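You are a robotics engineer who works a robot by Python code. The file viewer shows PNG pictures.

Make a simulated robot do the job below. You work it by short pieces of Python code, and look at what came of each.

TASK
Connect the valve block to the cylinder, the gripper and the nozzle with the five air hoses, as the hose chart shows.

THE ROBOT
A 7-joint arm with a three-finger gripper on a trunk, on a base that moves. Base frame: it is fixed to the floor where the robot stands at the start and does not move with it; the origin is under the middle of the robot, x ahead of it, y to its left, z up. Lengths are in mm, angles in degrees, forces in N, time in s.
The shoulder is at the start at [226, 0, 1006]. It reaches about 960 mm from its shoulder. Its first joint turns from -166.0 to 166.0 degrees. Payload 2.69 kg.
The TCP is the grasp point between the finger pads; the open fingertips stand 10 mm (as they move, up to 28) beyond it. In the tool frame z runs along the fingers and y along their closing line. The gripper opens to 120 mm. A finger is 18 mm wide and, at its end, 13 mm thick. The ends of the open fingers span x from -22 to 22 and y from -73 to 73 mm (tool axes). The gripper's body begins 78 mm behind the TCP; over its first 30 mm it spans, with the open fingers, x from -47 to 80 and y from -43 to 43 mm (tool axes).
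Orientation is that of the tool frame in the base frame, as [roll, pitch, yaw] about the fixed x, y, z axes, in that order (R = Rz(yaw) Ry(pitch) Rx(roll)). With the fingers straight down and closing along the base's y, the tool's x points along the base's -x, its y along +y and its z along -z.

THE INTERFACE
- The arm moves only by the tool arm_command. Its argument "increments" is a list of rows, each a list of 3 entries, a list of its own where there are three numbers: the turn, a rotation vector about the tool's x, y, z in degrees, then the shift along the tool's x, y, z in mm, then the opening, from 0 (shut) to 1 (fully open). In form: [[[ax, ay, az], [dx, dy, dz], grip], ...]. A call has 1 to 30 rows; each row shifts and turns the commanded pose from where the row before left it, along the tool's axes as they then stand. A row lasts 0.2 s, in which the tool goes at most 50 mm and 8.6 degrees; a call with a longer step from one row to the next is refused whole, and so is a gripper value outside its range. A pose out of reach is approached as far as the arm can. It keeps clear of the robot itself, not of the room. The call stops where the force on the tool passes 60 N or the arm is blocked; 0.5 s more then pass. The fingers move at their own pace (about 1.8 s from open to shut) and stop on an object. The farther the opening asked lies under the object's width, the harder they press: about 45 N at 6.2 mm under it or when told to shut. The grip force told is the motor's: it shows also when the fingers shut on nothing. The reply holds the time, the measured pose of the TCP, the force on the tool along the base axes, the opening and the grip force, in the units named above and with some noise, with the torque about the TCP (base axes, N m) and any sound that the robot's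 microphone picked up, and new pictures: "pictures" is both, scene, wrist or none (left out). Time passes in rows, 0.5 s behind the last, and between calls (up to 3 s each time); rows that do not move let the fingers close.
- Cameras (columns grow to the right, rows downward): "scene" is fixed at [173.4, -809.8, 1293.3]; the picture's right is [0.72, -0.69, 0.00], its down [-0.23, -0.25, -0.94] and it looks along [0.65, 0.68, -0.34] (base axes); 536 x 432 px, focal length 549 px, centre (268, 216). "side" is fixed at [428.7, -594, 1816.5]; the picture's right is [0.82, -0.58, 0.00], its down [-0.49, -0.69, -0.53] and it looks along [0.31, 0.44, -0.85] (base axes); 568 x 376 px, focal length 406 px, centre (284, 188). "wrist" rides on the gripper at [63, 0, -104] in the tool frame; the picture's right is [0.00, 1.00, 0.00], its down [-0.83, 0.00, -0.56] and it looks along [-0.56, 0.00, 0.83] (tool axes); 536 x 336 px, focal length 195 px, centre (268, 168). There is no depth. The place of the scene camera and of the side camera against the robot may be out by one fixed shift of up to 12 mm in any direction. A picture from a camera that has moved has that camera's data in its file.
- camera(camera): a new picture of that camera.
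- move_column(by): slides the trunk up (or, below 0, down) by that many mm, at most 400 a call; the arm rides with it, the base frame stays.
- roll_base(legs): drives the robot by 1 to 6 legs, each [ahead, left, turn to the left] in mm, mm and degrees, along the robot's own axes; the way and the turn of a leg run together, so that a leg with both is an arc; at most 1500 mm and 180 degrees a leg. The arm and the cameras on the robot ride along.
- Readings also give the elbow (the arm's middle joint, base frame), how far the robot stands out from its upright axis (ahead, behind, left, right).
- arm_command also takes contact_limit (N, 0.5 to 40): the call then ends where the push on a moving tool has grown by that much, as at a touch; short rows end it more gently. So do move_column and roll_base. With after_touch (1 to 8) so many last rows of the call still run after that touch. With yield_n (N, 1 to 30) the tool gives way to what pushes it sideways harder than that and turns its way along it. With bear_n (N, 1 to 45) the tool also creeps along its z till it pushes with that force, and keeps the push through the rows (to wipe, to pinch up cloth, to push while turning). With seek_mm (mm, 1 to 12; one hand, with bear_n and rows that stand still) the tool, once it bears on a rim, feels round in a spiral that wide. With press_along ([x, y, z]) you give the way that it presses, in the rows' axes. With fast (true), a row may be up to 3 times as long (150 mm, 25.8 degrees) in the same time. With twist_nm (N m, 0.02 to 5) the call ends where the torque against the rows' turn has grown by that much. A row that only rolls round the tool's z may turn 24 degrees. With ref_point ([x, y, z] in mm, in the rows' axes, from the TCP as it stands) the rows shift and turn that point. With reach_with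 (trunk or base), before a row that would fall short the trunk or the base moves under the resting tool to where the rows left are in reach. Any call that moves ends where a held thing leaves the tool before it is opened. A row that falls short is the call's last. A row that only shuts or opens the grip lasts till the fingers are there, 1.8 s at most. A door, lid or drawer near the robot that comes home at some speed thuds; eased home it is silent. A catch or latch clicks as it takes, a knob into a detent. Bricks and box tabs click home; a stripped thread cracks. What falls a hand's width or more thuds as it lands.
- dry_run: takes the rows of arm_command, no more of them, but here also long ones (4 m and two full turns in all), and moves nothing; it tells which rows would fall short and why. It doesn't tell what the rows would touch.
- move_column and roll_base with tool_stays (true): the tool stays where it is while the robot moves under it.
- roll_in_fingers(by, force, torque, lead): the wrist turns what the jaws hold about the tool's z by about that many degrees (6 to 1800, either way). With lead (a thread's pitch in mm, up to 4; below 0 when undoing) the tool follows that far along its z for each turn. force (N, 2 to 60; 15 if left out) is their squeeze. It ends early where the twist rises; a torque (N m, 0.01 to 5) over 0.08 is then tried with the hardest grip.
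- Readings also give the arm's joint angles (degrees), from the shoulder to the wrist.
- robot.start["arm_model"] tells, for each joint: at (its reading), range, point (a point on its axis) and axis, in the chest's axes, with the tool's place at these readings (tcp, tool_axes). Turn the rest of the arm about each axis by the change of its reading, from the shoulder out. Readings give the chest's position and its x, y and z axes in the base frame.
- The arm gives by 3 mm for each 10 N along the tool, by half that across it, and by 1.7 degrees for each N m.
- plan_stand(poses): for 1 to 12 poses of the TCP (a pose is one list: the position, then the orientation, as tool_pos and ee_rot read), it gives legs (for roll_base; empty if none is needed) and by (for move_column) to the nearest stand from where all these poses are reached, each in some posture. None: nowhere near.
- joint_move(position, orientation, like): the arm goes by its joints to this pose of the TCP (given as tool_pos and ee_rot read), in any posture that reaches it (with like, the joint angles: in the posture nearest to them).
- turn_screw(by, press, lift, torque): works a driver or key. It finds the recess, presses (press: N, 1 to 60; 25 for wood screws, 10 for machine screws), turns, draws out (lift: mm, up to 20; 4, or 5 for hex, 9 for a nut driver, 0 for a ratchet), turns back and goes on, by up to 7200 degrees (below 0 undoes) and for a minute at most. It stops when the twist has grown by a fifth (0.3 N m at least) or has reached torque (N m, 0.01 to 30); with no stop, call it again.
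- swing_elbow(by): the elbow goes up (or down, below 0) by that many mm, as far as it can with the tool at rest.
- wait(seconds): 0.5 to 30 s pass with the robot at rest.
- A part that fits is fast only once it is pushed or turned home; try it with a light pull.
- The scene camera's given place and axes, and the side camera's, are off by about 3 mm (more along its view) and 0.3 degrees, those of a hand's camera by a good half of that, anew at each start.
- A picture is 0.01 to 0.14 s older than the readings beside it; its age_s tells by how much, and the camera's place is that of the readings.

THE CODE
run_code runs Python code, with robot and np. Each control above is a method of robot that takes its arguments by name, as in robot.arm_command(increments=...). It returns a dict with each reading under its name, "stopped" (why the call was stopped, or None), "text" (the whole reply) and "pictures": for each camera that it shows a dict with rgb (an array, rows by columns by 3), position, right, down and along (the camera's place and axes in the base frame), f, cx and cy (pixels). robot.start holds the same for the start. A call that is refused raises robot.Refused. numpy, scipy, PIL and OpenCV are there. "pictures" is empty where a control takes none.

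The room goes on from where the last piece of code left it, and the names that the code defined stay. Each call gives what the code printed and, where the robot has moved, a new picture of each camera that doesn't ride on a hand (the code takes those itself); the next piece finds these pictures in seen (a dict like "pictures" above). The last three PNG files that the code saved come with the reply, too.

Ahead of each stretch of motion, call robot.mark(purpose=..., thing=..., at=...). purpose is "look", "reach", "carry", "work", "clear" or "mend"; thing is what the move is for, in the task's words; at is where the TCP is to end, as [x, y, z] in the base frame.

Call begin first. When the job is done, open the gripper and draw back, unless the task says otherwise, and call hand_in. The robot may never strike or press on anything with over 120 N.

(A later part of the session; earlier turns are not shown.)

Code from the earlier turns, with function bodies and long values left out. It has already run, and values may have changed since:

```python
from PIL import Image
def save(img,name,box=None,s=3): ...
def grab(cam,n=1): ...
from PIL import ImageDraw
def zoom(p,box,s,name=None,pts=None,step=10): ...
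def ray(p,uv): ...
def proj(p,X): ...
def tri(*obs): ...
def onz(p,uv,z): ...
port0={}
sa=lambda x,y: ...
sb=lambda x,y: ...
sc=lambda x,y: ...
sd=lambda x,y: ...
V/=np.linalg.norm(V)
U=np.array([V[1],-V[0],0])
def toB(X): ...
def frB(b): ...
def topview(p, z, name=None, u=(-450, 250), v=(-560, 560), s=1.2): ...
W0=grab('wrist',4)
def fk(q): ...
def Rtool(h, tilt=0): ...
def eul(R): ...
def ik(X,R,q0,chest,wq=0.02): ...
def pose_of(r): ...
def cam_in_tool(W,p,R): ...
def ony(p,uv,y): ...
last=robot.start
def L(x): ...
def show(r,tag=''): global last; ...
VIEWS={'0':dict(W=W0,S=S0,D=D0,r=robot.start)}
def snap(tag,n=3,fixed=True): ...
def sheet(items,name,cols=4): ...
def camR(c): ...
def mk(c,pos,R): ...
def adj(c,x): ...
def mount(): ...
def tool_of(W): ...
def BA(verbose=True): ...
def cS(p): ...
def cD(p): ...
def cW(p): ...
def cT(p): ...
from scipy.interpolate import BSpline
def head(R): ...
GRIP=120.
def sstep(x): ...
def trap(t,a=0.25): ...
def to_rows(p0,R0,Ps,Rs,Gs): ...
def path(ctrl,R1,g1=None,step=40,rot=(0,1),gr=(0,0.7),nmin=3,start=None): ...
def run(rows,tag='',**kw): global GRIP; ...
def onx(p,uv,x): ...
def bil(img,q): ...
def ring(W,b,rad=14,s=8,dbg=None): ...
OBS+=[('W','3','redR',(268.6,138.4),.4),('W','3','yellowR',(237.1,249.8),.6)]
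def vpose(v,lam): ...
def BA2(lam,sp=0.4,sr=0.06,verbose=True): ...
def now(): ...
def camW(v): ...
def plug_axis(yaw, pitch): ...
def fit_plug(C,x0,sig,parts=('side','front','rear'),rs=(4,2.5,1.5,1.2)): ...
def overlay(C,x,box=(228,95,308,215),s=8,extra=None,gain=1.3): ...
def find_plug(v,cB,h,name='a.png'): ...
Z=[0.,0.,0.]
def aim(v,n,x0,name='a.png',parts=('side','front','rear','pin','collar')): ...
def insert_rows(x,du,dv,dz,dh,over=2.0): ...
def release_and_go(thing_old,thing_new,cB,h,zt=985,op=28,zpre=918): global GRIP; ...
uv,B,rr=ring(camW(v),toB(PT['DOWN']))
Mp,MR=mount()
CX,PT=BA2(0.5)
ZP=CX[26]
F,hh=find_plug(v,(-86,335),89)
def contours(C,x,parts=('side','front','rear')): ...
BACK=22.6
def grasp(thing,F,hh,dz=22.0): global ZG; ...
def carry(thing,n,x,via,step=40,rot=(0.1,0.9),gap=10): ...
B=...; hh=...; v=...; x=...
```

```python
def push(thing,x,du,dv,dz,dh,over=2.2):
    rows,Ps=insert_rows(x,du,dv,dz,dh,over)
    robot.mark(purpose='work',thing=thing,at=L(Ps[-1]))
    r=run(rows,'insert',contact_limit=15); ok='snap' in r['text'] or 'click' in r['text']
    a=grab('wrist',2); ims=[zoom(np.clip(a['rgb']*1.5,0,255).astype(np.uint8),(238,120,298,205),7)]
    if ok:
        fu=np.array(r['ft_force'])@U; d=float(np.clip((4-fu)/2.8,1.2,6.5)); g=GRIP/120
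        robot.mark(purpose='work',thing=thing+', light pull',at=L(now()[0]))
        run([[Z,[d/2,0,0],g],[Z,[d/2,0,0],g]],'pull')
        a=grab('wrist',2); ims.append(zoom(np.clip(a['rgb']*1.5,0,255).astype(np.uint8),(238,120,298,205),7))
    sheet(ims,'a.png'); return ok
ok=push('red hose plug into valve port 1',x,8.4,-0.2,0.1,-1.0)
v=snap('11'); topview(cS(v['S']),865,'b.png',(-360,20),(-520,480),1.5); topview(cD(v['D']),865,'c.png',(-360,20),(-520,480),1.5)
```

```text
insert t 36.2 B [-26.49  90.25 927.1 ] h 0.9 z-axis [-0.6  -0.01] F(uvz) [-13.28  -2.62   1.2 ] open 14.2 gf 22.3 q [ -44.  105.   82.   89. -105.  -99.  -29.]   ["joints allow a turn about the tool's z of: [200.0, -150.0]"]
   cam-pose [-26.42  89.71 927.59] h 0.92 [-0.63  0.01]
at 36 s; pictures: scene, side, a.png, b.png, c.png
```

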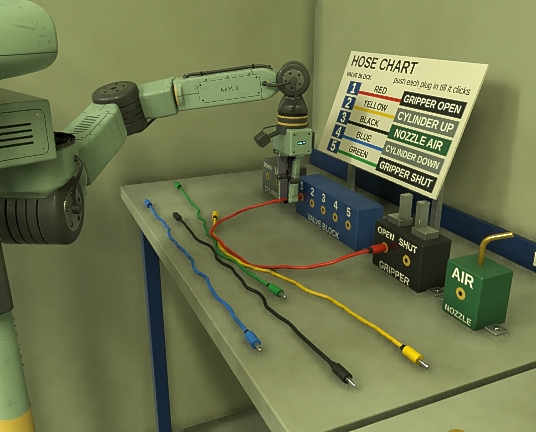

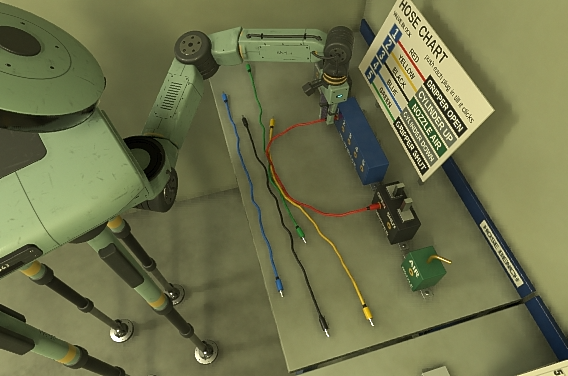

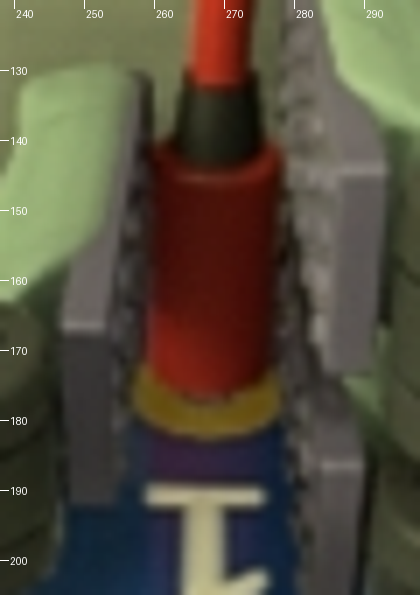

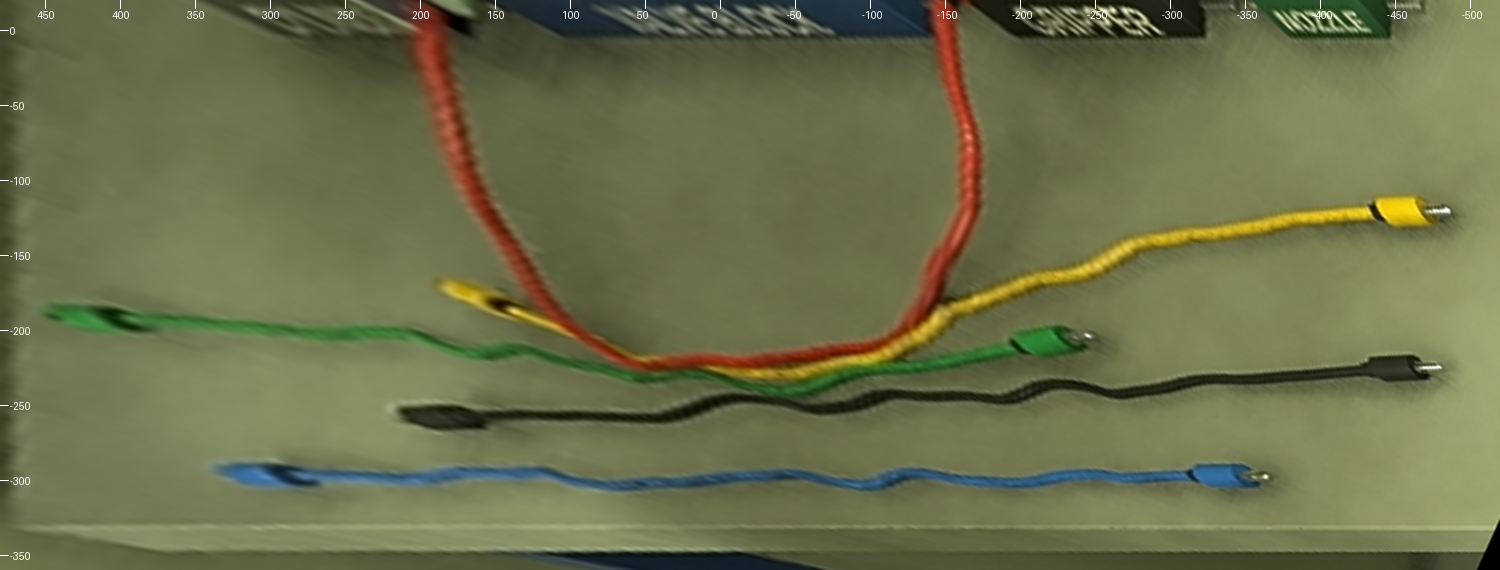

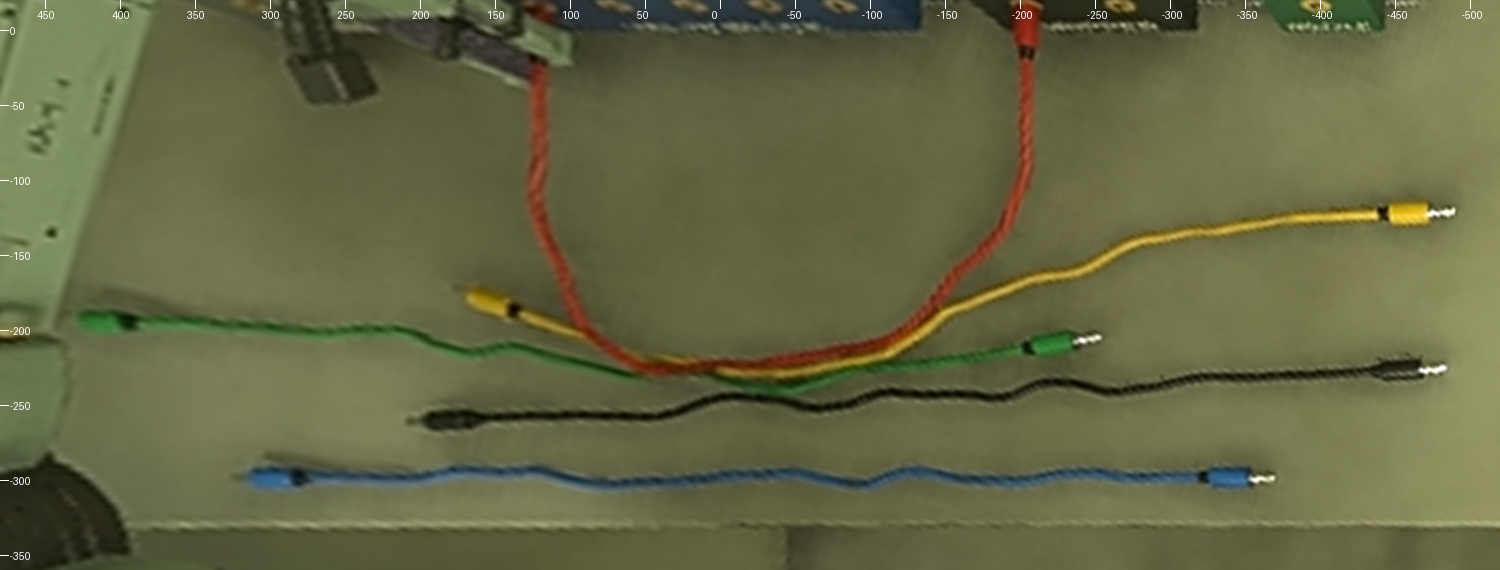

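```python
def shot():
    a=grab('wrist',2); return zoom(np.clip(a['rgb']*1.5,0,255).astype(np.uint8),(238,120,298,205),7)
def pull(thing):
    fu=np.array(last['ft_force'])@U; d=float(np.clip((4-fu)/2.7,1.2,10)); g=GRIP/120
    robot.mark(purpose='work',thing=thing+', light pull',at=L(now()[0]))
    return run([[Z,[d/2,0,0],g],[Z,[d/2,0,0],g]],'pull')
robot.mark(purpose='work',thing='red hose plug into valve port 1',at=L(now()[0]+3*U))
g=GRIP/120
r=run([[Z,[-1.5,-.3,0.1],g],[Z,[-1.5,-.3,0.1],g]],'push'); ims=[shot()]
if 'snap' in r['text']: pull('red hose plug in valve port 1'); ims.append(shot())
sheet(ims,'a.png')
```

```text
push t 37.0 B [-22.12  89.87 926.2 ] h 0.9 z-axis [-0.6  -0.01] F(uvz) [-11.46  -1.77  -0.8 ] open 14.2 gf 22.3 q [ -44.  105.   82.   88. -105.  -99.  -28.]   ["joints allow a turn about the tool's z of: [200.0, -150.0]", 'heard: snap']
   cam-pose [-21.94  89.8  927.01] h 0.94 [-0.61 -0.04]
pull t 37.7 B [-22.5   89.74 925.7 ] h 0.9 z-axis [0.3 0.1] F(uvz) [ 4.53 -0.86  0.1 ] open 14.2 gf 22.3 q [ -45.  105.   82.   90. -104.  -98.  -29.]   ["joints allow a turn about the tool's z of: [200.0, -150.0]"]
   cam-pose [-22.47  89.66 926.47] h 0.88 [0.21 0.15]
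at 38 s; pictures: scene, side, a.png
```

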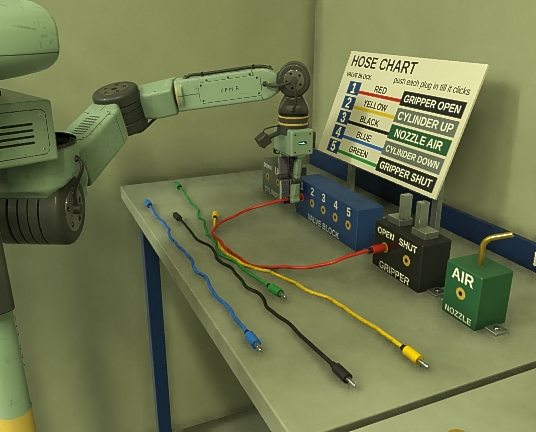

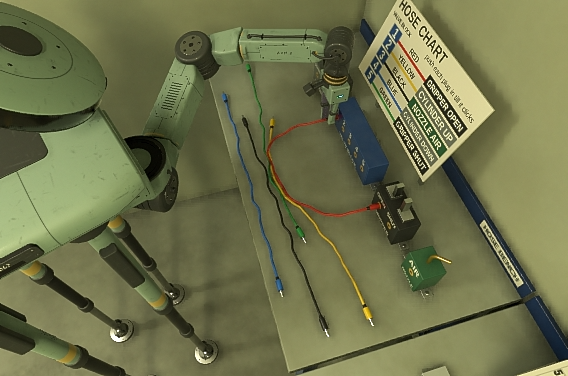

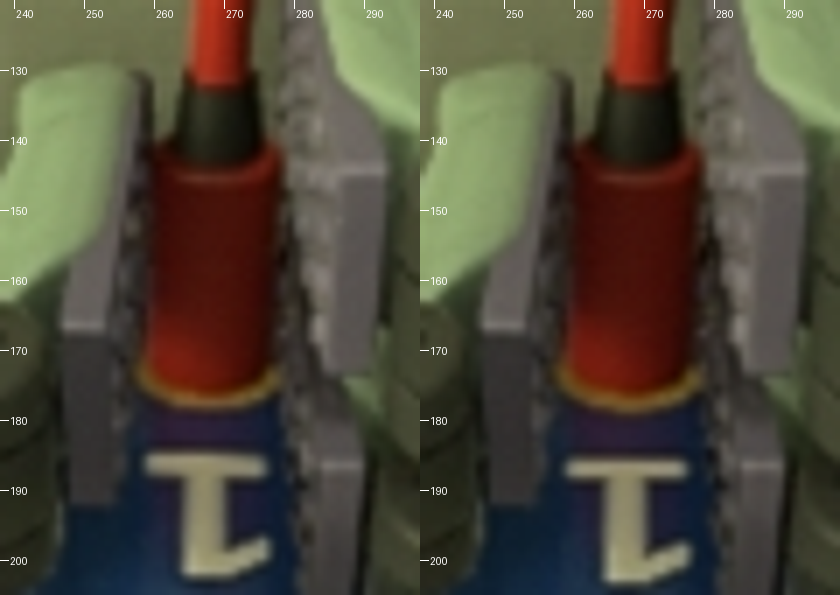

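```python
def release_and_go(thing_old,thing_new,cB,h,zt=985,op=28,zpre=918,step=45):
    global GRIP
    p,R=now(); b=toB(p); tgt=np.array([cB[0]-9.6*np.cos(np.radians(h)),cB[1]-9.6*np.sin(np.radians(h)),zpre])
    ctrl=[(b[0]-10,b[1],b[2]+22),(b[0]-22,b[1],zt),(tgt[0],tgt[1],zt),tgt]
    g0=GRIP; GRIP=28
    rows,Ps=path(ctrl,Rtool(h),op,step=step,rot=(0.2,0.95),gr=(0.3,0.4))
    GRIP=g0
    t=robot.dry_run(increments=rows[:30])['text']; print(len(rows),t); assert 'every row' in t
    robot.mark(purpose='clear',thing=thing_old,at=L(p))
    run([[Z,Z,28/120]],'open')
    robot.mark(purpose='reach',thing=thing_new,at=L(Ps[-1]-[0,0,zpre-888.5]))
    rows,Ps=path(ctrl,Rtool(h),op,step=step,rot=(0.2,0.95),gr=(0.3,0.31))
    return run(rows,'pre')
release_and_go('red hose plug in valve port 1','yellow hose, left plug',(-180,154),72,zt=975,op=22)
v=snap('12'); zoom(v['W'],(0,0,536,336),2.4,'b.png',step=20)
topview(camW(v),ZP,'c.png',(-240,-140),(90,210),8)
F,hh=find_plug(v,(-180,154),72); print(toB(now()[0]))
```

```text
14 every row is in reach
open t 38.9 B [-22.67  90.84 925.6 ] h 0.9 z-axis [0.2 0.2] F(uvz) [-0.16  0.47 -0.9 ] open 27.7 gf 0.1 q [ -45.  105.   82.   90. -104.  -98.  -29.]   ['mean force: [0.45, -0.13, 0.15]', "joints allow a turn about the tool's z of: [200.0, -150.0]"]
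   cam-pose [-23.52  90.3  926.33] h 0.99 [0.12 0.2 ]
pre t 42.0 B [-185.63  145.76  917.8 ] h 72.2 z-axis [-0.1   0.03] F(uvz) [-0.2  -1.24  0.  ] open 21.5 gf 0.0 q [ -74.  108.   77.  116. -112.  -93.  -98.]   ["joints allow a turn about the tool's z of: [270.0, -60.0]"]
   cam-pose [-186.19  144.6   918.77] h 72.22 [-0.16 -0.02]
plug in tool [-20.38  -4.06  52.37  -3.67  -0.01] rms 0.43 front B [-176.24  162.74  866.36] heading 68.54
[-186.19  144.6   918.77]
at 42 s; pictures: scene, side, b.png, c.png, a.png
```

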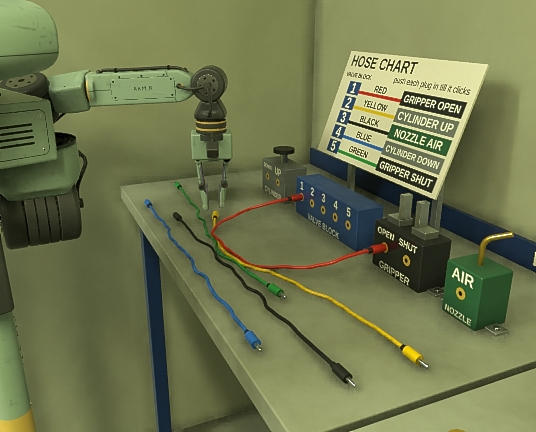

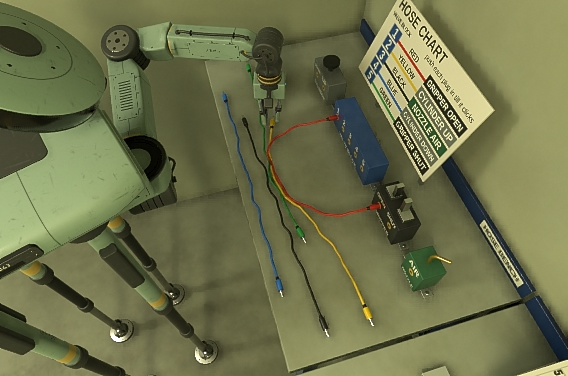

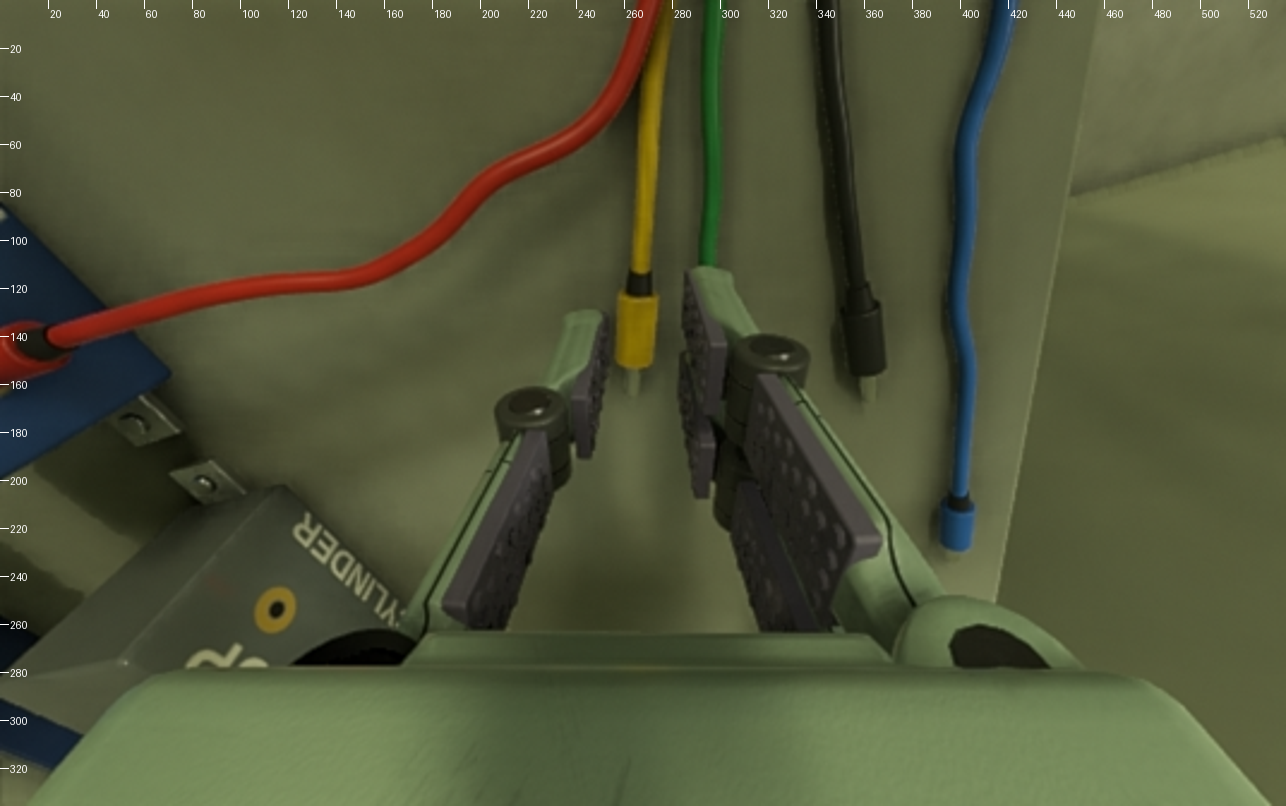

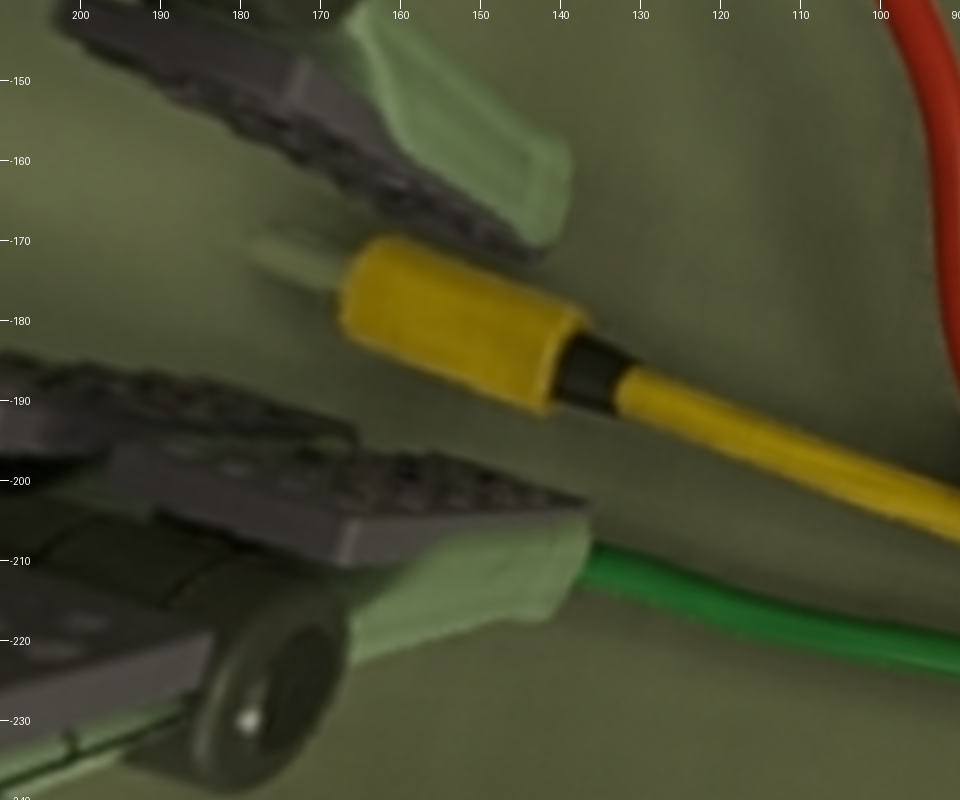

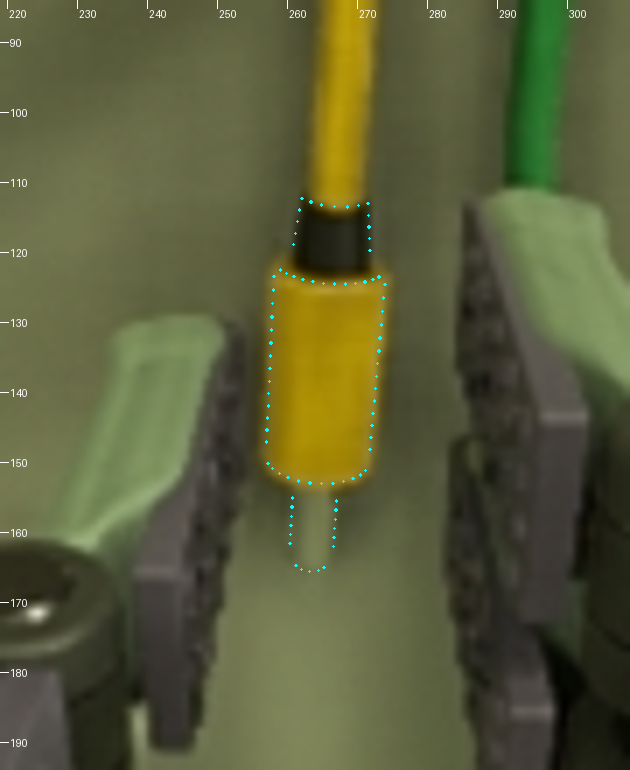

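```python
def held(v,zg):
    C=cT(v['W']); x,e=fit_plug(C,[-BACK,-.55,zg,-1.0,0],np.array([3,.15,.05,.4,.3]),('front','rear','collar','pin'),rs=(3,2,1.2)); print('held',x,e)
    overlay(C,x,(233,115,303,215),7).save('g.png'); return x
def grasp(thing,F,hh,dz=21.7,side=0,**kw):
    global ZG
    c,s=np.cos(np.radians(hh)),np.sin(np.radians(hh))
    t=np.array([F[0]-BACK*c-side*s,F[1]-BACK*s+side*c,ZP+dz])
    rows,Ps=path([(t[0],t[1],t[2]+22),(t[0],t[1],t[2]+14),t],Rtool(hh),step=8,rot=(0,.55),nmin=5)
    robot.mark(purpose='reach',thing=thing,at=L(Ps[-1]))
    r=run(rows+[[Z,Z,9./120],[Z,Z,9./120]],'grasp',**kw)
    v=snap('g%d'%len(VIEWS)); ZG=(2*toB(now()[0])[2]+t[2])/3; print('z at grasp',ZG)
    return held(v,ZG-ZP)
def aim(v,n,x0,name='a.png',parts=('front','rear','pin','collar')):
    p,R=vpose(v,0.5); C=cT(v['W'])
    x,e=fit_plug(C,x0,np.array([1.5,.5,.05,1.5,.3]),parts,rs=(2,1.2,1.0))
    a=plug_axis(x[3],x[4]); tip=toB(p+R@(x[:3]+16*a)); aw=R@a; hh=np.degrees(np.arctan2(aw@V,aw@U))
    uv,B,rr=ring(camW(v),toB(PT[n]))
    an=np.radians(np.arange(0,360,15)); ex=proj(camW(v),frB(B+9*np.stack([0*an,np.cos(an),np.sin(an)],1)))
    overlay(C,x,(233,115,303,215),9,ex).save(name)
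    print('plug in tool',x,'rms %.2f'%e,'heading %.2f'%hh,'\ntip',tip,'port seen',B,'r %.2f'%rr,'port map',toB(PT[n]),'diff',B-tip)
    return x,tip,B,hh
def good(x): return 12.5<last['opening']<15 and last['grip_force']>15 and -25.5<x[0]<-21 and abs(last['ft_force'][2])<4
x=grasp('yellow hose, left plug',F,hh,side=-1.2)
if good(x):
    carry('yellow hose, left plug, to CYLINDER UP','UP',x,[(-183,144,915),(-160,205,932),(-90,213,928)],step=32)
    v=snap('13'); x,tip,B,hh=aim(v,'UP',x); zoom(v['W'],(0,0,536,336),2,'b.png',step=20)
```

```text
grasp t 44.4 B [-183.25  142.88  888.5 ] h 68.5 z-axis [-0.13 -0.06] F(uvz) [-0.67  0.4   3.4 ] open 14.0 gf 22.5 q [ -73.  105.   80.  118. -108.  -92.  -96.]   ['mean force: [0.16, 0.55, 3.47]', "joints allow a turn about the tool's z of: [270.0, -80.0]"]
   cam-pose [-183.56  141.03  888.87] h 68.50 [-0.09  0.  ]
z at grasp 888.6000724337279
held [-23.06  -0.28  22.24  -0.42  -1.6 ] 0.5932275837988842
12 every row is in reach
carry t 47.1 B [-47.31 213.46 925.2 ] h 0.7 z-axis [-0.1 -0.1] F(uvz) [-0.31 -0.32 -0.3 ] open 14.0 gf 22.9 q [ -53.  102.   80.   82. -100. -101.  -12.]   ["joints allow a turn about the tool's z of: [180.0, -160.0]"]
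   cam-pose [-47.31 214.09 925.5 ] h 0.67 [-0.14 -0.11]
plug in tool [-23.28  -0.92  22.23  -1.54  -2.35] rms 0.43 heading -0.86 
tip [ -8.09 213.16 903.83] port seen [  0.87 214.03 904.9 ] r 9.00 port map [  0.87 213.24 903.87] diff [8.96 0.87 1.07]
at 47 s; pictures: scene, side, g.png, a.png, b.png
```

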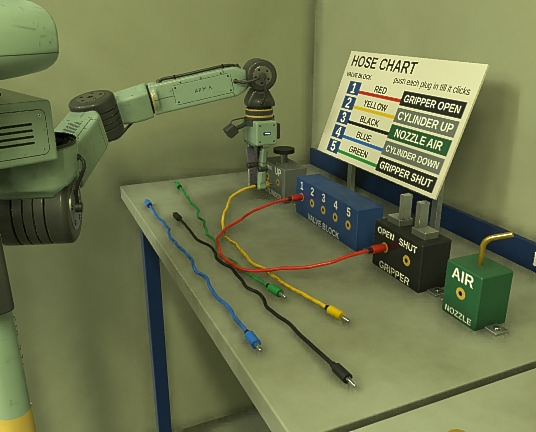

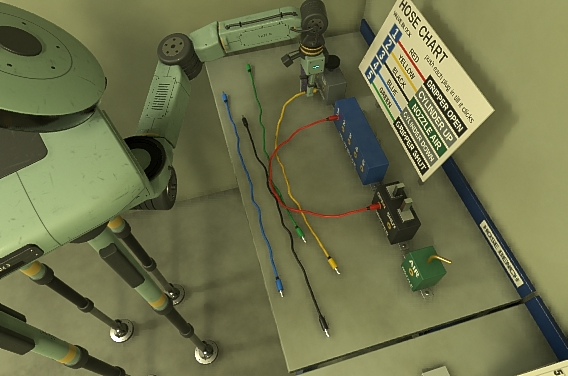

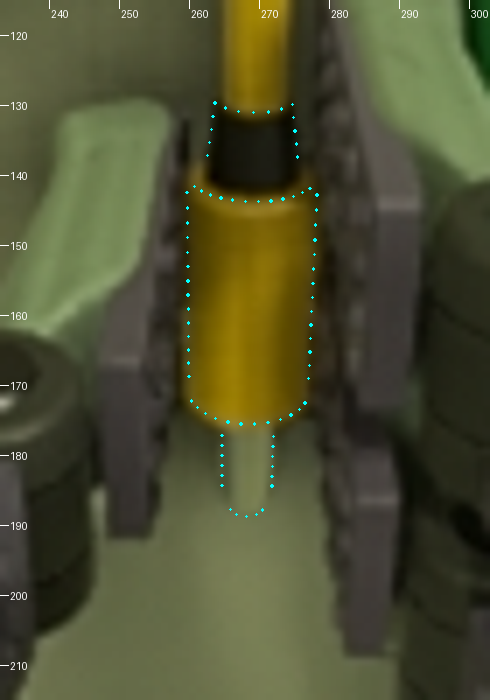

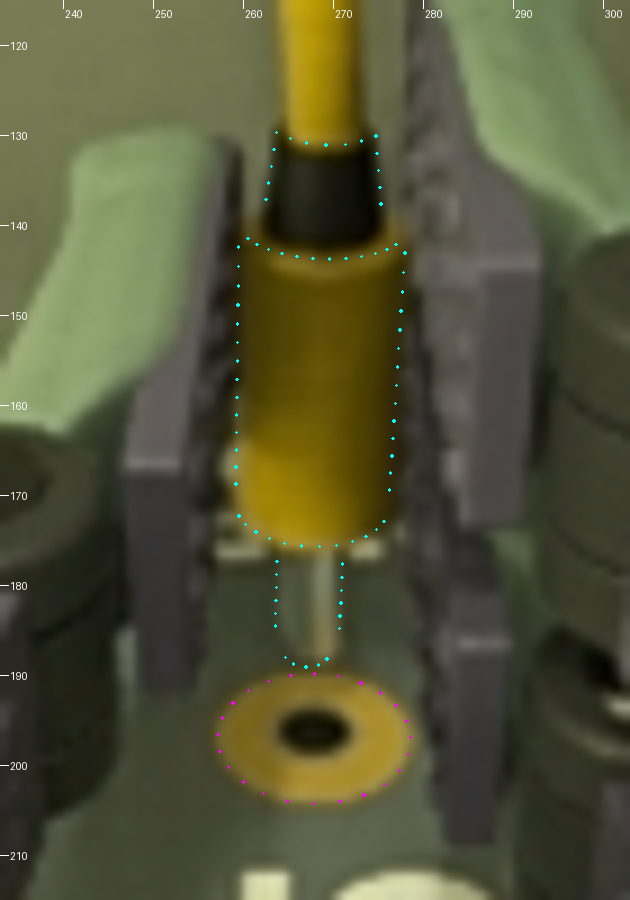

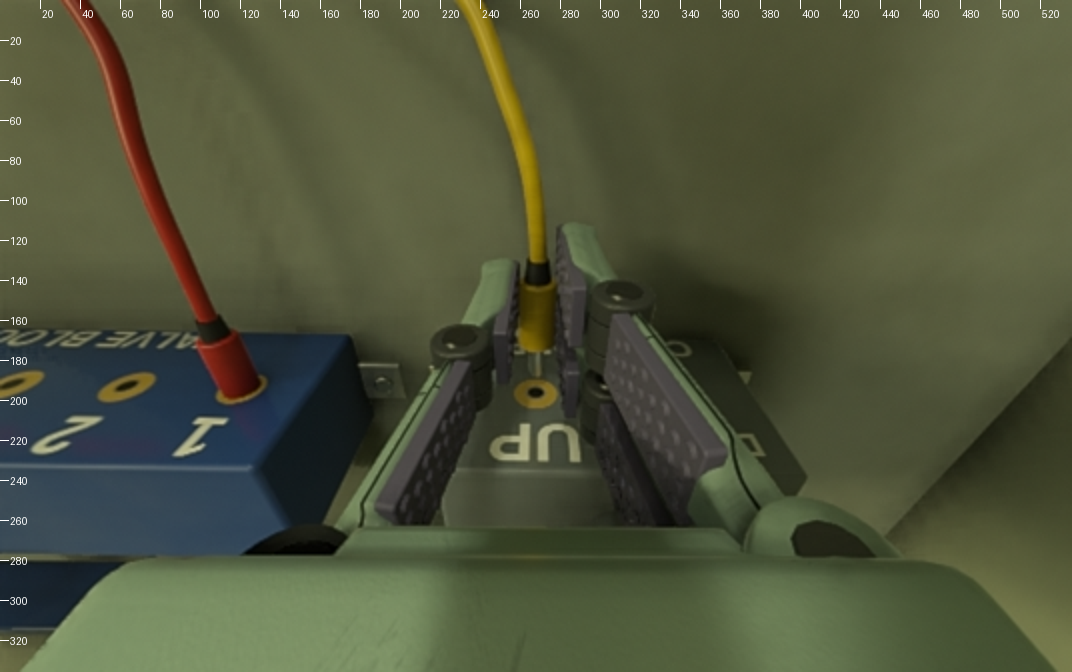

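```python
def push(thing,x,du,dv,dz,dh,over=4.5):
    x=x.copy(); x[4]=0
    rows,Ps=insert_rows(x,du,dv,dz,dh,over)
    robot.mark(purpose='work',thing=thing,at=L(Ps[-1]-over*U))
    r=run(rows,'insert',contact_limit=22); ok='snap' in r['text'] or 'click' in r['text']
    ims=[shot()]
    if ok: pull(thing); ims.append(shot())
    sheet(ims,'a.png'); return ok
def tops(tag):
    v=snap(tag); topview(cS(v['S']),865,'b.png',(-360,20),(-520,480),1.5); topview(cD(v['D']),865,'c.png',(-360,20),(-520,480),1.5); return v
ok=push('yellow hose plug into CYLINDER UP',x,9,0.8,0.9,0.5)
v=tops('14')
```

```text
insert t 49.6 B [-22.27 213.93 926.5 ] h 0.6 z-axis [-0.9  -0.21] F(uvz) [-11.12  -1.23  -0.4 ] open 14.0 gf 22.7 q [ -48.  102.   81.   75.  -99. -102.  -10.]   ["joints allow a turn about the tool's z of: [180.0, -170.0]", 'heard: snap']
   cam-pose [-21.87 213.17 926.72] h 0.65 [-0.84 -0.2 ]
pull t 50.3 B [-22.61 213.71 926.  ] h 0.8 z-axis [-0.1 -0. ] F(uvz) [4.31 1.92 0.3 ] open 14.0 gf 22.1 q [ -49.  102.   80.   76.  -99. -102.  -11.]   ["joints allow a turn about the tool's z of: [180.0, -170.0]"]
   cam-pose [-22.02 213.19 925.97] h 0.85 [-0.03  0.01]
at 50 s; pictures: scene, side, a.png, b.png, c.png
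```

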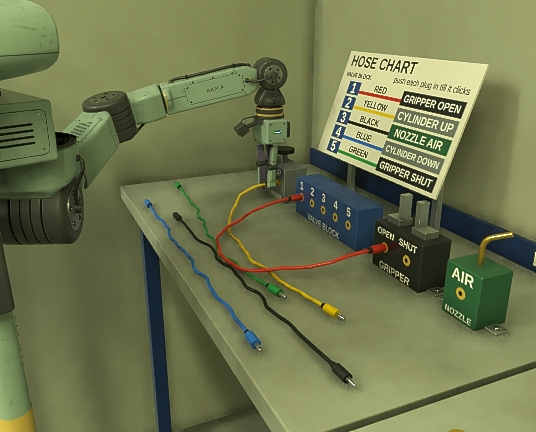

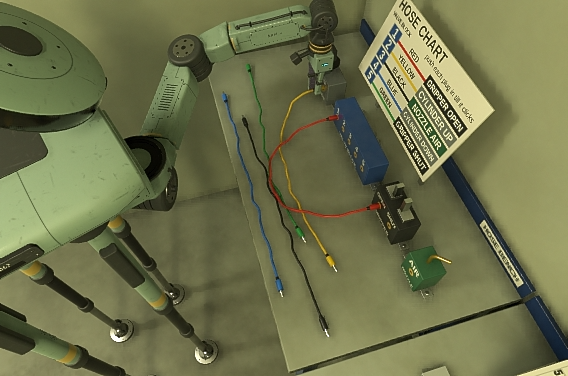

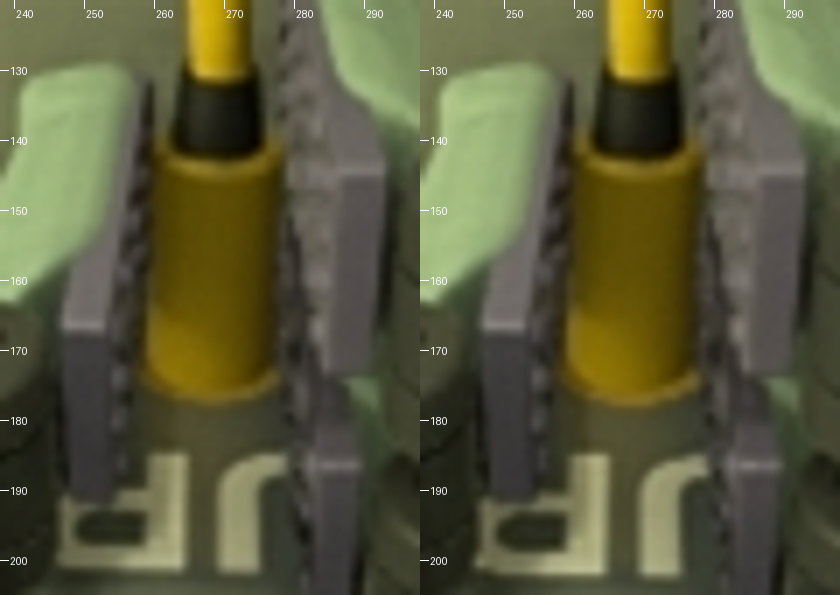

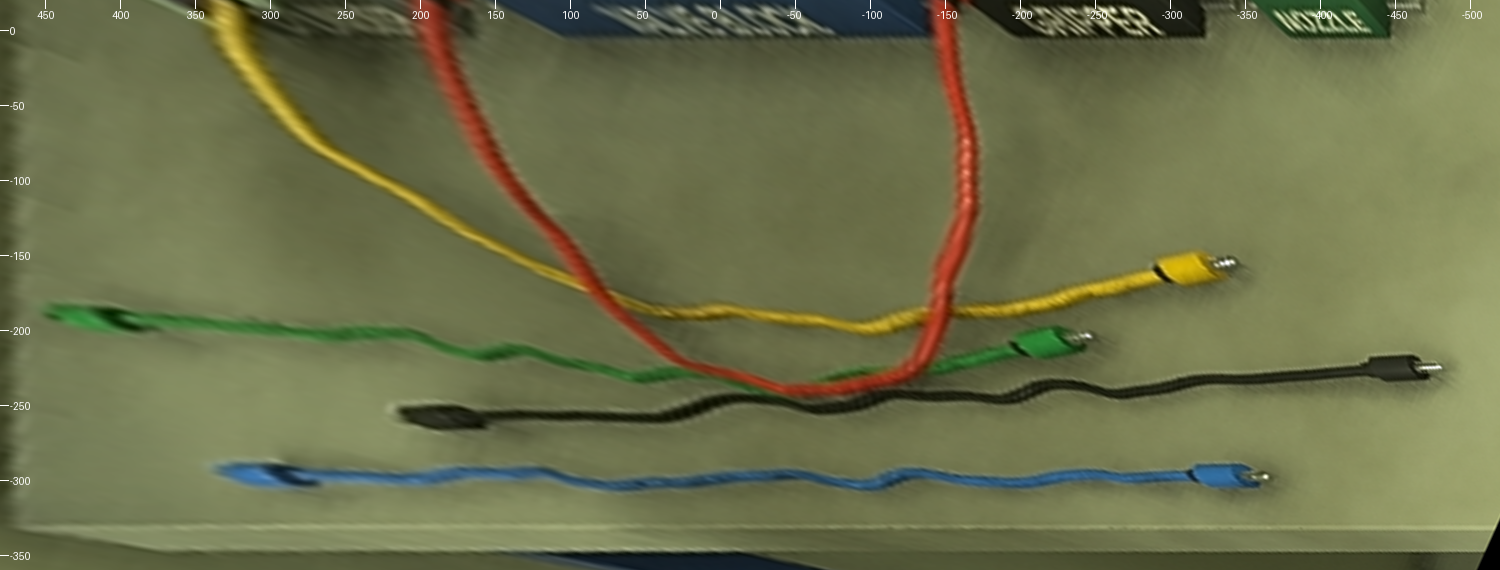

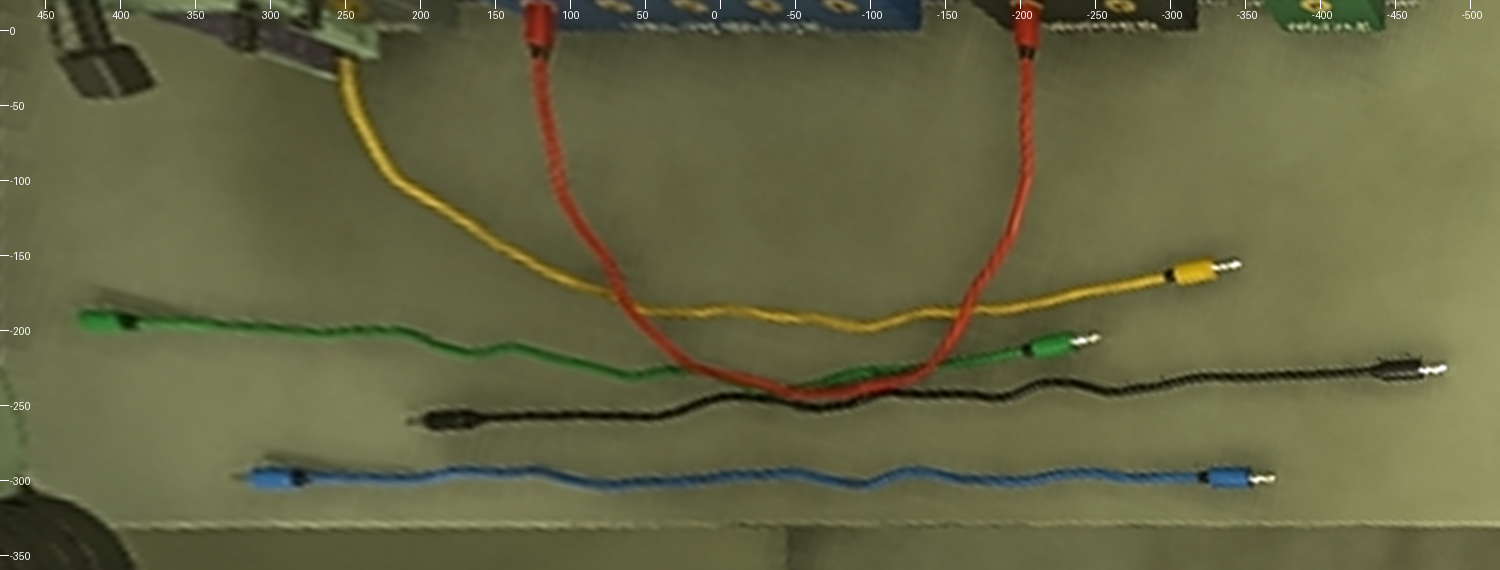

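```python
import time
def poly(pts,n=25):
    P=np.array(pts,float); s=np.r_[0,np.cumsum(np.linalg.norm(np.diff(P,axis=0),axis=1))]
    from scipy.interpolate import CubicSpline
    return CubicSpline(s,P)(np.linspace(0,s[-1],n)),s[-1]
NN=27; SEG=25.3
def simulate(H,clamps,mover,T,EI=1.6e8,mu=.5,muh=.3,dt=8e-4,nfr=8):
    names=list(H); X=np.array([H[k] for k in names]); Vv=np.zeros_like(X); n=len(names)
    M=np.ones((n,NN,1)); M[:,[0,1,-2,-1]]=2.5; rad=np.full((n,NN),3.); rad[:,[0,1,-2,-1]]=6.5
    ids=(np.arange(n)[:,None]*NN+np.arange(NN-1)).ravel(); hid=ids//NN; frames=[]; umin=np.zeros(n); N=int(T/dt)
    for it in range(N+1):
        t=it*dt
        for (k,e),(f,h) in {**clamps,**mover(t)}.items():
            i=names.index(k); a=np.array([np.cos(np.radians(h)),np.sin(np.radians(h)),0]); j0,j1=(0,1) if e=='L' else (-1,-2)
            X[i,j0]=f; X[i,j1]=f-SEG*a; Vv[i,j0]=0; Vv[i,j1]=0
        F=np.zeros_like(X); F[...,2]-=9810*M[...,0]
        d=np.diff(X,axis=1); l=np.linalg.norm(d,axis=2,keepdims=True); e=d/l; f=(3e5*(l-SEG)+100*np.sum(np.diff(Vv,axis=1)*e,2,keepdims=True))*e
        F[:,:-1]+=f; F[:,1:]-=f
        c=EI/SEG**3*(np.diff(X,2,axis=1)+0.004*np.diff(Vv,2,axis=1)); F[:,:-2]-=c; F[:,1:-1]+=2*c; F[:,2:]-=c
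        pen=np.maximum(rad-X[...,2],0); fn=np.maximum(1e5*pen-200*Vv[...,2]*(pen>0),0); F[...,2]+=fn
        sp=np.linalg.norm(Vv[...,:2],axis=2)+1e-9; F[...,:2]-=(np.minimum(mu*fn/sp,700))[...,None]*Vv[...,:2]
        Xf=X.reshape(-1,3); Vf=Vv.reshape(-1,3); Ff=F.reshape(-1,3)
        if it%15==0:
            mid=(Xf[ids]+Xf[ids+1])/2; D=np.linalg.norm(mid[:,None]-mid,axis=2); a_,b_=np.nonzero((D<34)&(hid[:,None]<hid)); A=ids[a_];Bb=ids[b_]
            umin=np.minimum(umin,X[...,0].min(1))
        if len(A):
            p=Xf[A];q=Xf[Bb];d1=Xf[A+1]-p;d2=Xf[Bb+1]-q;r=p-q
            a=(d1*d1).sum(1);e_=(d2*d2).sum(1);f_=(d2*r).sum(1);c_=(d1*r).sum(1);b=(d1*d2).sum(1)
            s=np.clip((b*f_-c_*e_)/(a*e_-b*b+1e-6),0,1); tt=np.clip((b*s+f_)/e_,0,1); s=np.clip((b*tt-c_)/a,0,1)
            dd=r+d1*s[:,None]-d2*tt[:,None]; ds=np.linalg.norm(dd,axis=1); m=ds<6
            if m.any():
                s=s[m,None];tt=tt[m,None];nn=dd[m]/ds[m,None];Am=A[m];Bm=Bb[m]
                vr=Vf[Am]*(1-s)+Vf[Am+1]*s-Vf[Bm]*(1-tt)-Vf[Bm+1]*tt; vn=(vr*nn).sum(1,keepdims=True); vt=vr-vn*nn
                fn=np.maximum(6e4*(6-ds[m,None])-60*vn,0); ff=fn*nn-np.minimum(muh*fn/(np.linalg.norm(vt,axis=1,keepdims=True)+1e-9),150)*vt
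                np.add.at(Ff,Am,ff*(1-s));np.add.at(Ff,Am+1,ff*s);np.add.at(Ff,Bm,-ff*(1-tt));np.add.at(Ff,Bm+1,-ff*tt)
        Vv+=dt*(F/M-2*Vv); X+=dt*Vv
        if it and it%(N//nfr)==0: frames.append(dict(zip(names,X.copy())))
    return frames,dict(zip(names,umin.round()))
COL=dict(red=(220,30,30),yellow=(230,200,0),green=(0,160,40),black=(0,0,0),blue=(40,90,220))
def drawH(H,s=0.55):
    im=Image.new('RGB',(int(1000*s),int(400*s)),(190,190,170)); d=ImageDraw.Draw(im); d.line([(0,350*s),(1000*s,350*s)],fill='gray'); d.rectangle([0,0,1000*s-1,400*s-1],outline='white')
    segs=sorted([((P[i,2]+P[i+1,2]),k,P[i],P[i+1],i) for k,P in H.items() for i in range(NN-1)],key=lambda a:a[0])
    for z,k,a,b,i in segs: d.line([((480-a[1])*s,(20-a[0])*s),((480-b[1])*s,(20-b[0])*s)],fill=COL[k],width=8 if i in(0,NN-2) else 4)
    return im
def mk_mover(key,ctrl,h0,h1,T,rot=(.1,.9),t0=.4):
    C=np.array(ctrl,float); k=2; kn=np.r_[[0]*k,np.linspace(0,1,len(C)-k+1),[1]*k]; D=BSpline(kn,C,k)(np.linspace(0,1,400)); s=np.r_[0,np.cumsum(np.linalg.norm(np.diff(D,axis=0),axis=1))]
    ts=np.linspace(0,1,4000); f=trap(ts)*s[-1]; Ps=np.stack([np.interp(f,s,D[:,i]) for i in range(3)],1); hs=h0+(h1-h0)*np.clip(trap((ts-rot[0])/(rot[1]-rot[0]),.15),0,1)
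    Fr=Ps+np.stack([23*np.cos(np.radians(hs)),23*np.sin(np.radians(hs)),0*hs-882],1)
    def mv(t):
        i=int(np.clip((t-t0)/T,0,1)*3999); return {key:(Fr[i]+[24*np.clip((t-t0-T-.1)/.5,0,1),0,0],hs[i])}
    return mv
H={}
for k,pts in dict(red=[(0,89,44),(-26,89,44),(-110,82,28),(-185,48,12),(-225,10,9),(-243,-70,9),(-228,-138,9),(-170,-182,17),(-105,-215,30),(-26,-222,44),(0,-222,44)],
 yellow=[(0,213,44),(-26,213,44),(-110,196,22),(-160,120,4),(-187,50,3),(-198,-100,3),(-185,-200,3),(-163,-302,6.5),(-159,-328,6.5)],
 green=[(-193,425,6.5),(-194,399,6.5),(-200,215,3),(-230,55,3),(-236,-50,3),(-222,-150,3),(-212,-208,6.5),(-208,-234,6.5)],
 black=[(-260,196,6.5),(-259,170,6.5),(-257,40,3),(-250,-70,3),(-237,-220,3),(-226,-441,6.5),(-226,-467,6.5)],
 blue=[(-298,311,6.5),(-298,285,6.5),(-298,100,3),(-298,-100,3),(-298,-327,6.5),(-298,-353,6.5)]).items():
    H[k],ln=poly(pts,NN); print(k,round(ln))
PB={k:np.array([0,toB(PT[k])[1],44.]) for k in port0}
cl={('red','L'):(PB['1'],0),('red','R'):(PB['OPEN'],0),('yellow','L'):(PB['UP'],0)}
ims=[];t_=time.time()
cands=[([(-162,-306,888.5),(-165,-300,990),(-90,41,1010),(-47,41,926)],(.1,.9)),
([(-162,-306,888.5),(-175,-300,935),(-270,-200,975),(-130,-40,1030),(-60,41,990),(-47,41,926)],(.3,.95)),
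([(-162,-306,888.5),(-175,-295,960),(-220,-150,1060),(-70,41,1080),(-47,41,926)],(.2,.9))]
for ctrl,rot in cands:
    fr,um=simulate(H,cl,mk_mover(('yellow','R'),ctrl,-82,0,3.6,rot),4.8,nfr=6); print(um,time.time()-t_); ims.append([drawH(f) for f in fr])
sheet([ims[j][i] for i in range(6) for j in range(3)],'a.png',3)
```

```text
red 656
yellow 664
green 664
black 664
blue 664
{'red': np.float64(-246.0), 'yellow': np.float64(-231.0), 'green': np.float64(-237.0), 'black': np.float64(-261.0), 'blue': np.float64(-298.0)} 1.5748810768127441
{'red': np.float64(-246.0), 'yellow': np.float64(-246.0), 'green': np.float64(-237.0), 'black': np.float64(-261.0), 'blue': np.float64(-298.0)} 3.1943938732147217
{'red': np.float64(-246.0), 'yellow': np.float64(-237.0), 'green': np.float64(-237.0), 'black': np.float64(-261.0), 'blue': np.float64(-298.0)} 4.832517385482788
at 50 s; pictures: a.png
```

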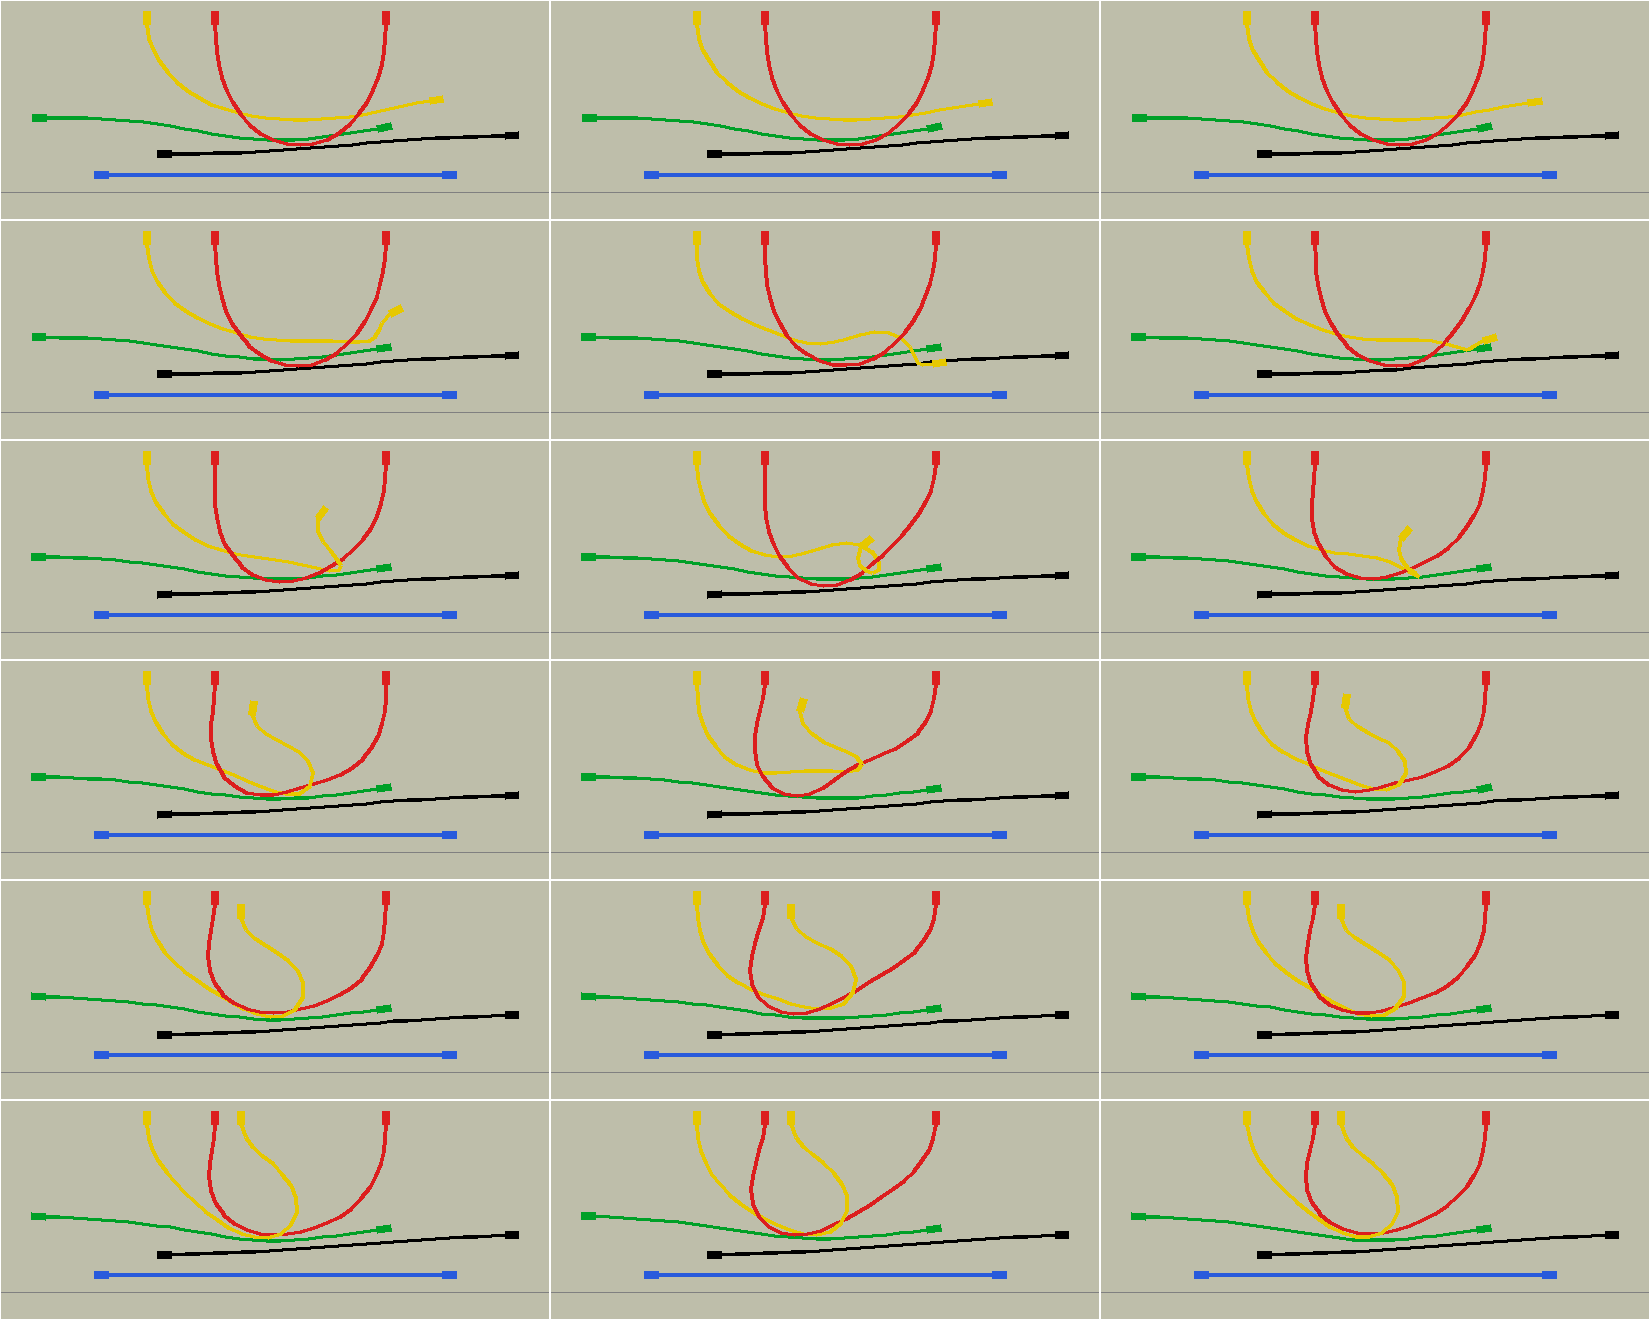

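```python
ims=[]
cands=[([(-162,-306,888.5),(-165,-300,990),(-90,41,1010),(-47,41,926)],(.05,.55)),
([(-162,-306,888.5),(-175,-305,930),(-230,-270,960),(-150,-100,1000),(-60,41,1000),(-47,41,926)],(.05,.55)),
([(-162,-306,888.5),(-175,-300,960),(-210,-200,1040),(-70,41,1060),(-47,41,926)],(.05,.55))]
for ctrl,rot in cands:
    col=[]
    for EI,mu in [(1.6e8,.5),(3.5e8,.3)]:
        fr,um=simulate(H,cl,mk_mover(('yellow','R'),ctrl,-82,0,4.4,rot),5.6,nfr=6,EI=EI,mu=mu); print({k:int(a) for k,a in um.items()}); col+=[drawH(fr[i]) for i in (1,2,5)]
    ims.append(col)
sheet([ims[j][i] for i in range(6) for j in range(3)],'a.png',3)
```

```text
{'red': -246, 'yellow': -232, 'green': -237, 'black': -261, 'blue': -298}
{'red': -245, 'yellow': -269, 'green': -275, 'black': -281, 'blue': -298}
{'red': -246, 'yellow': -246, 'green': -237, 'black': -261, 'blue': -298}
{'red': -245, 'yellow': -268, 'green': -275, 'black': -281, 'blue': -298}
{'red': -246, 'yellow': -232, 'green': -237, 'black': -261, 'blue': -298}
{'red': -245, 'yellow': -262, 'green': -268, 'black': -275, 'blue': -298}
at 50 s; pictures: a.png
```

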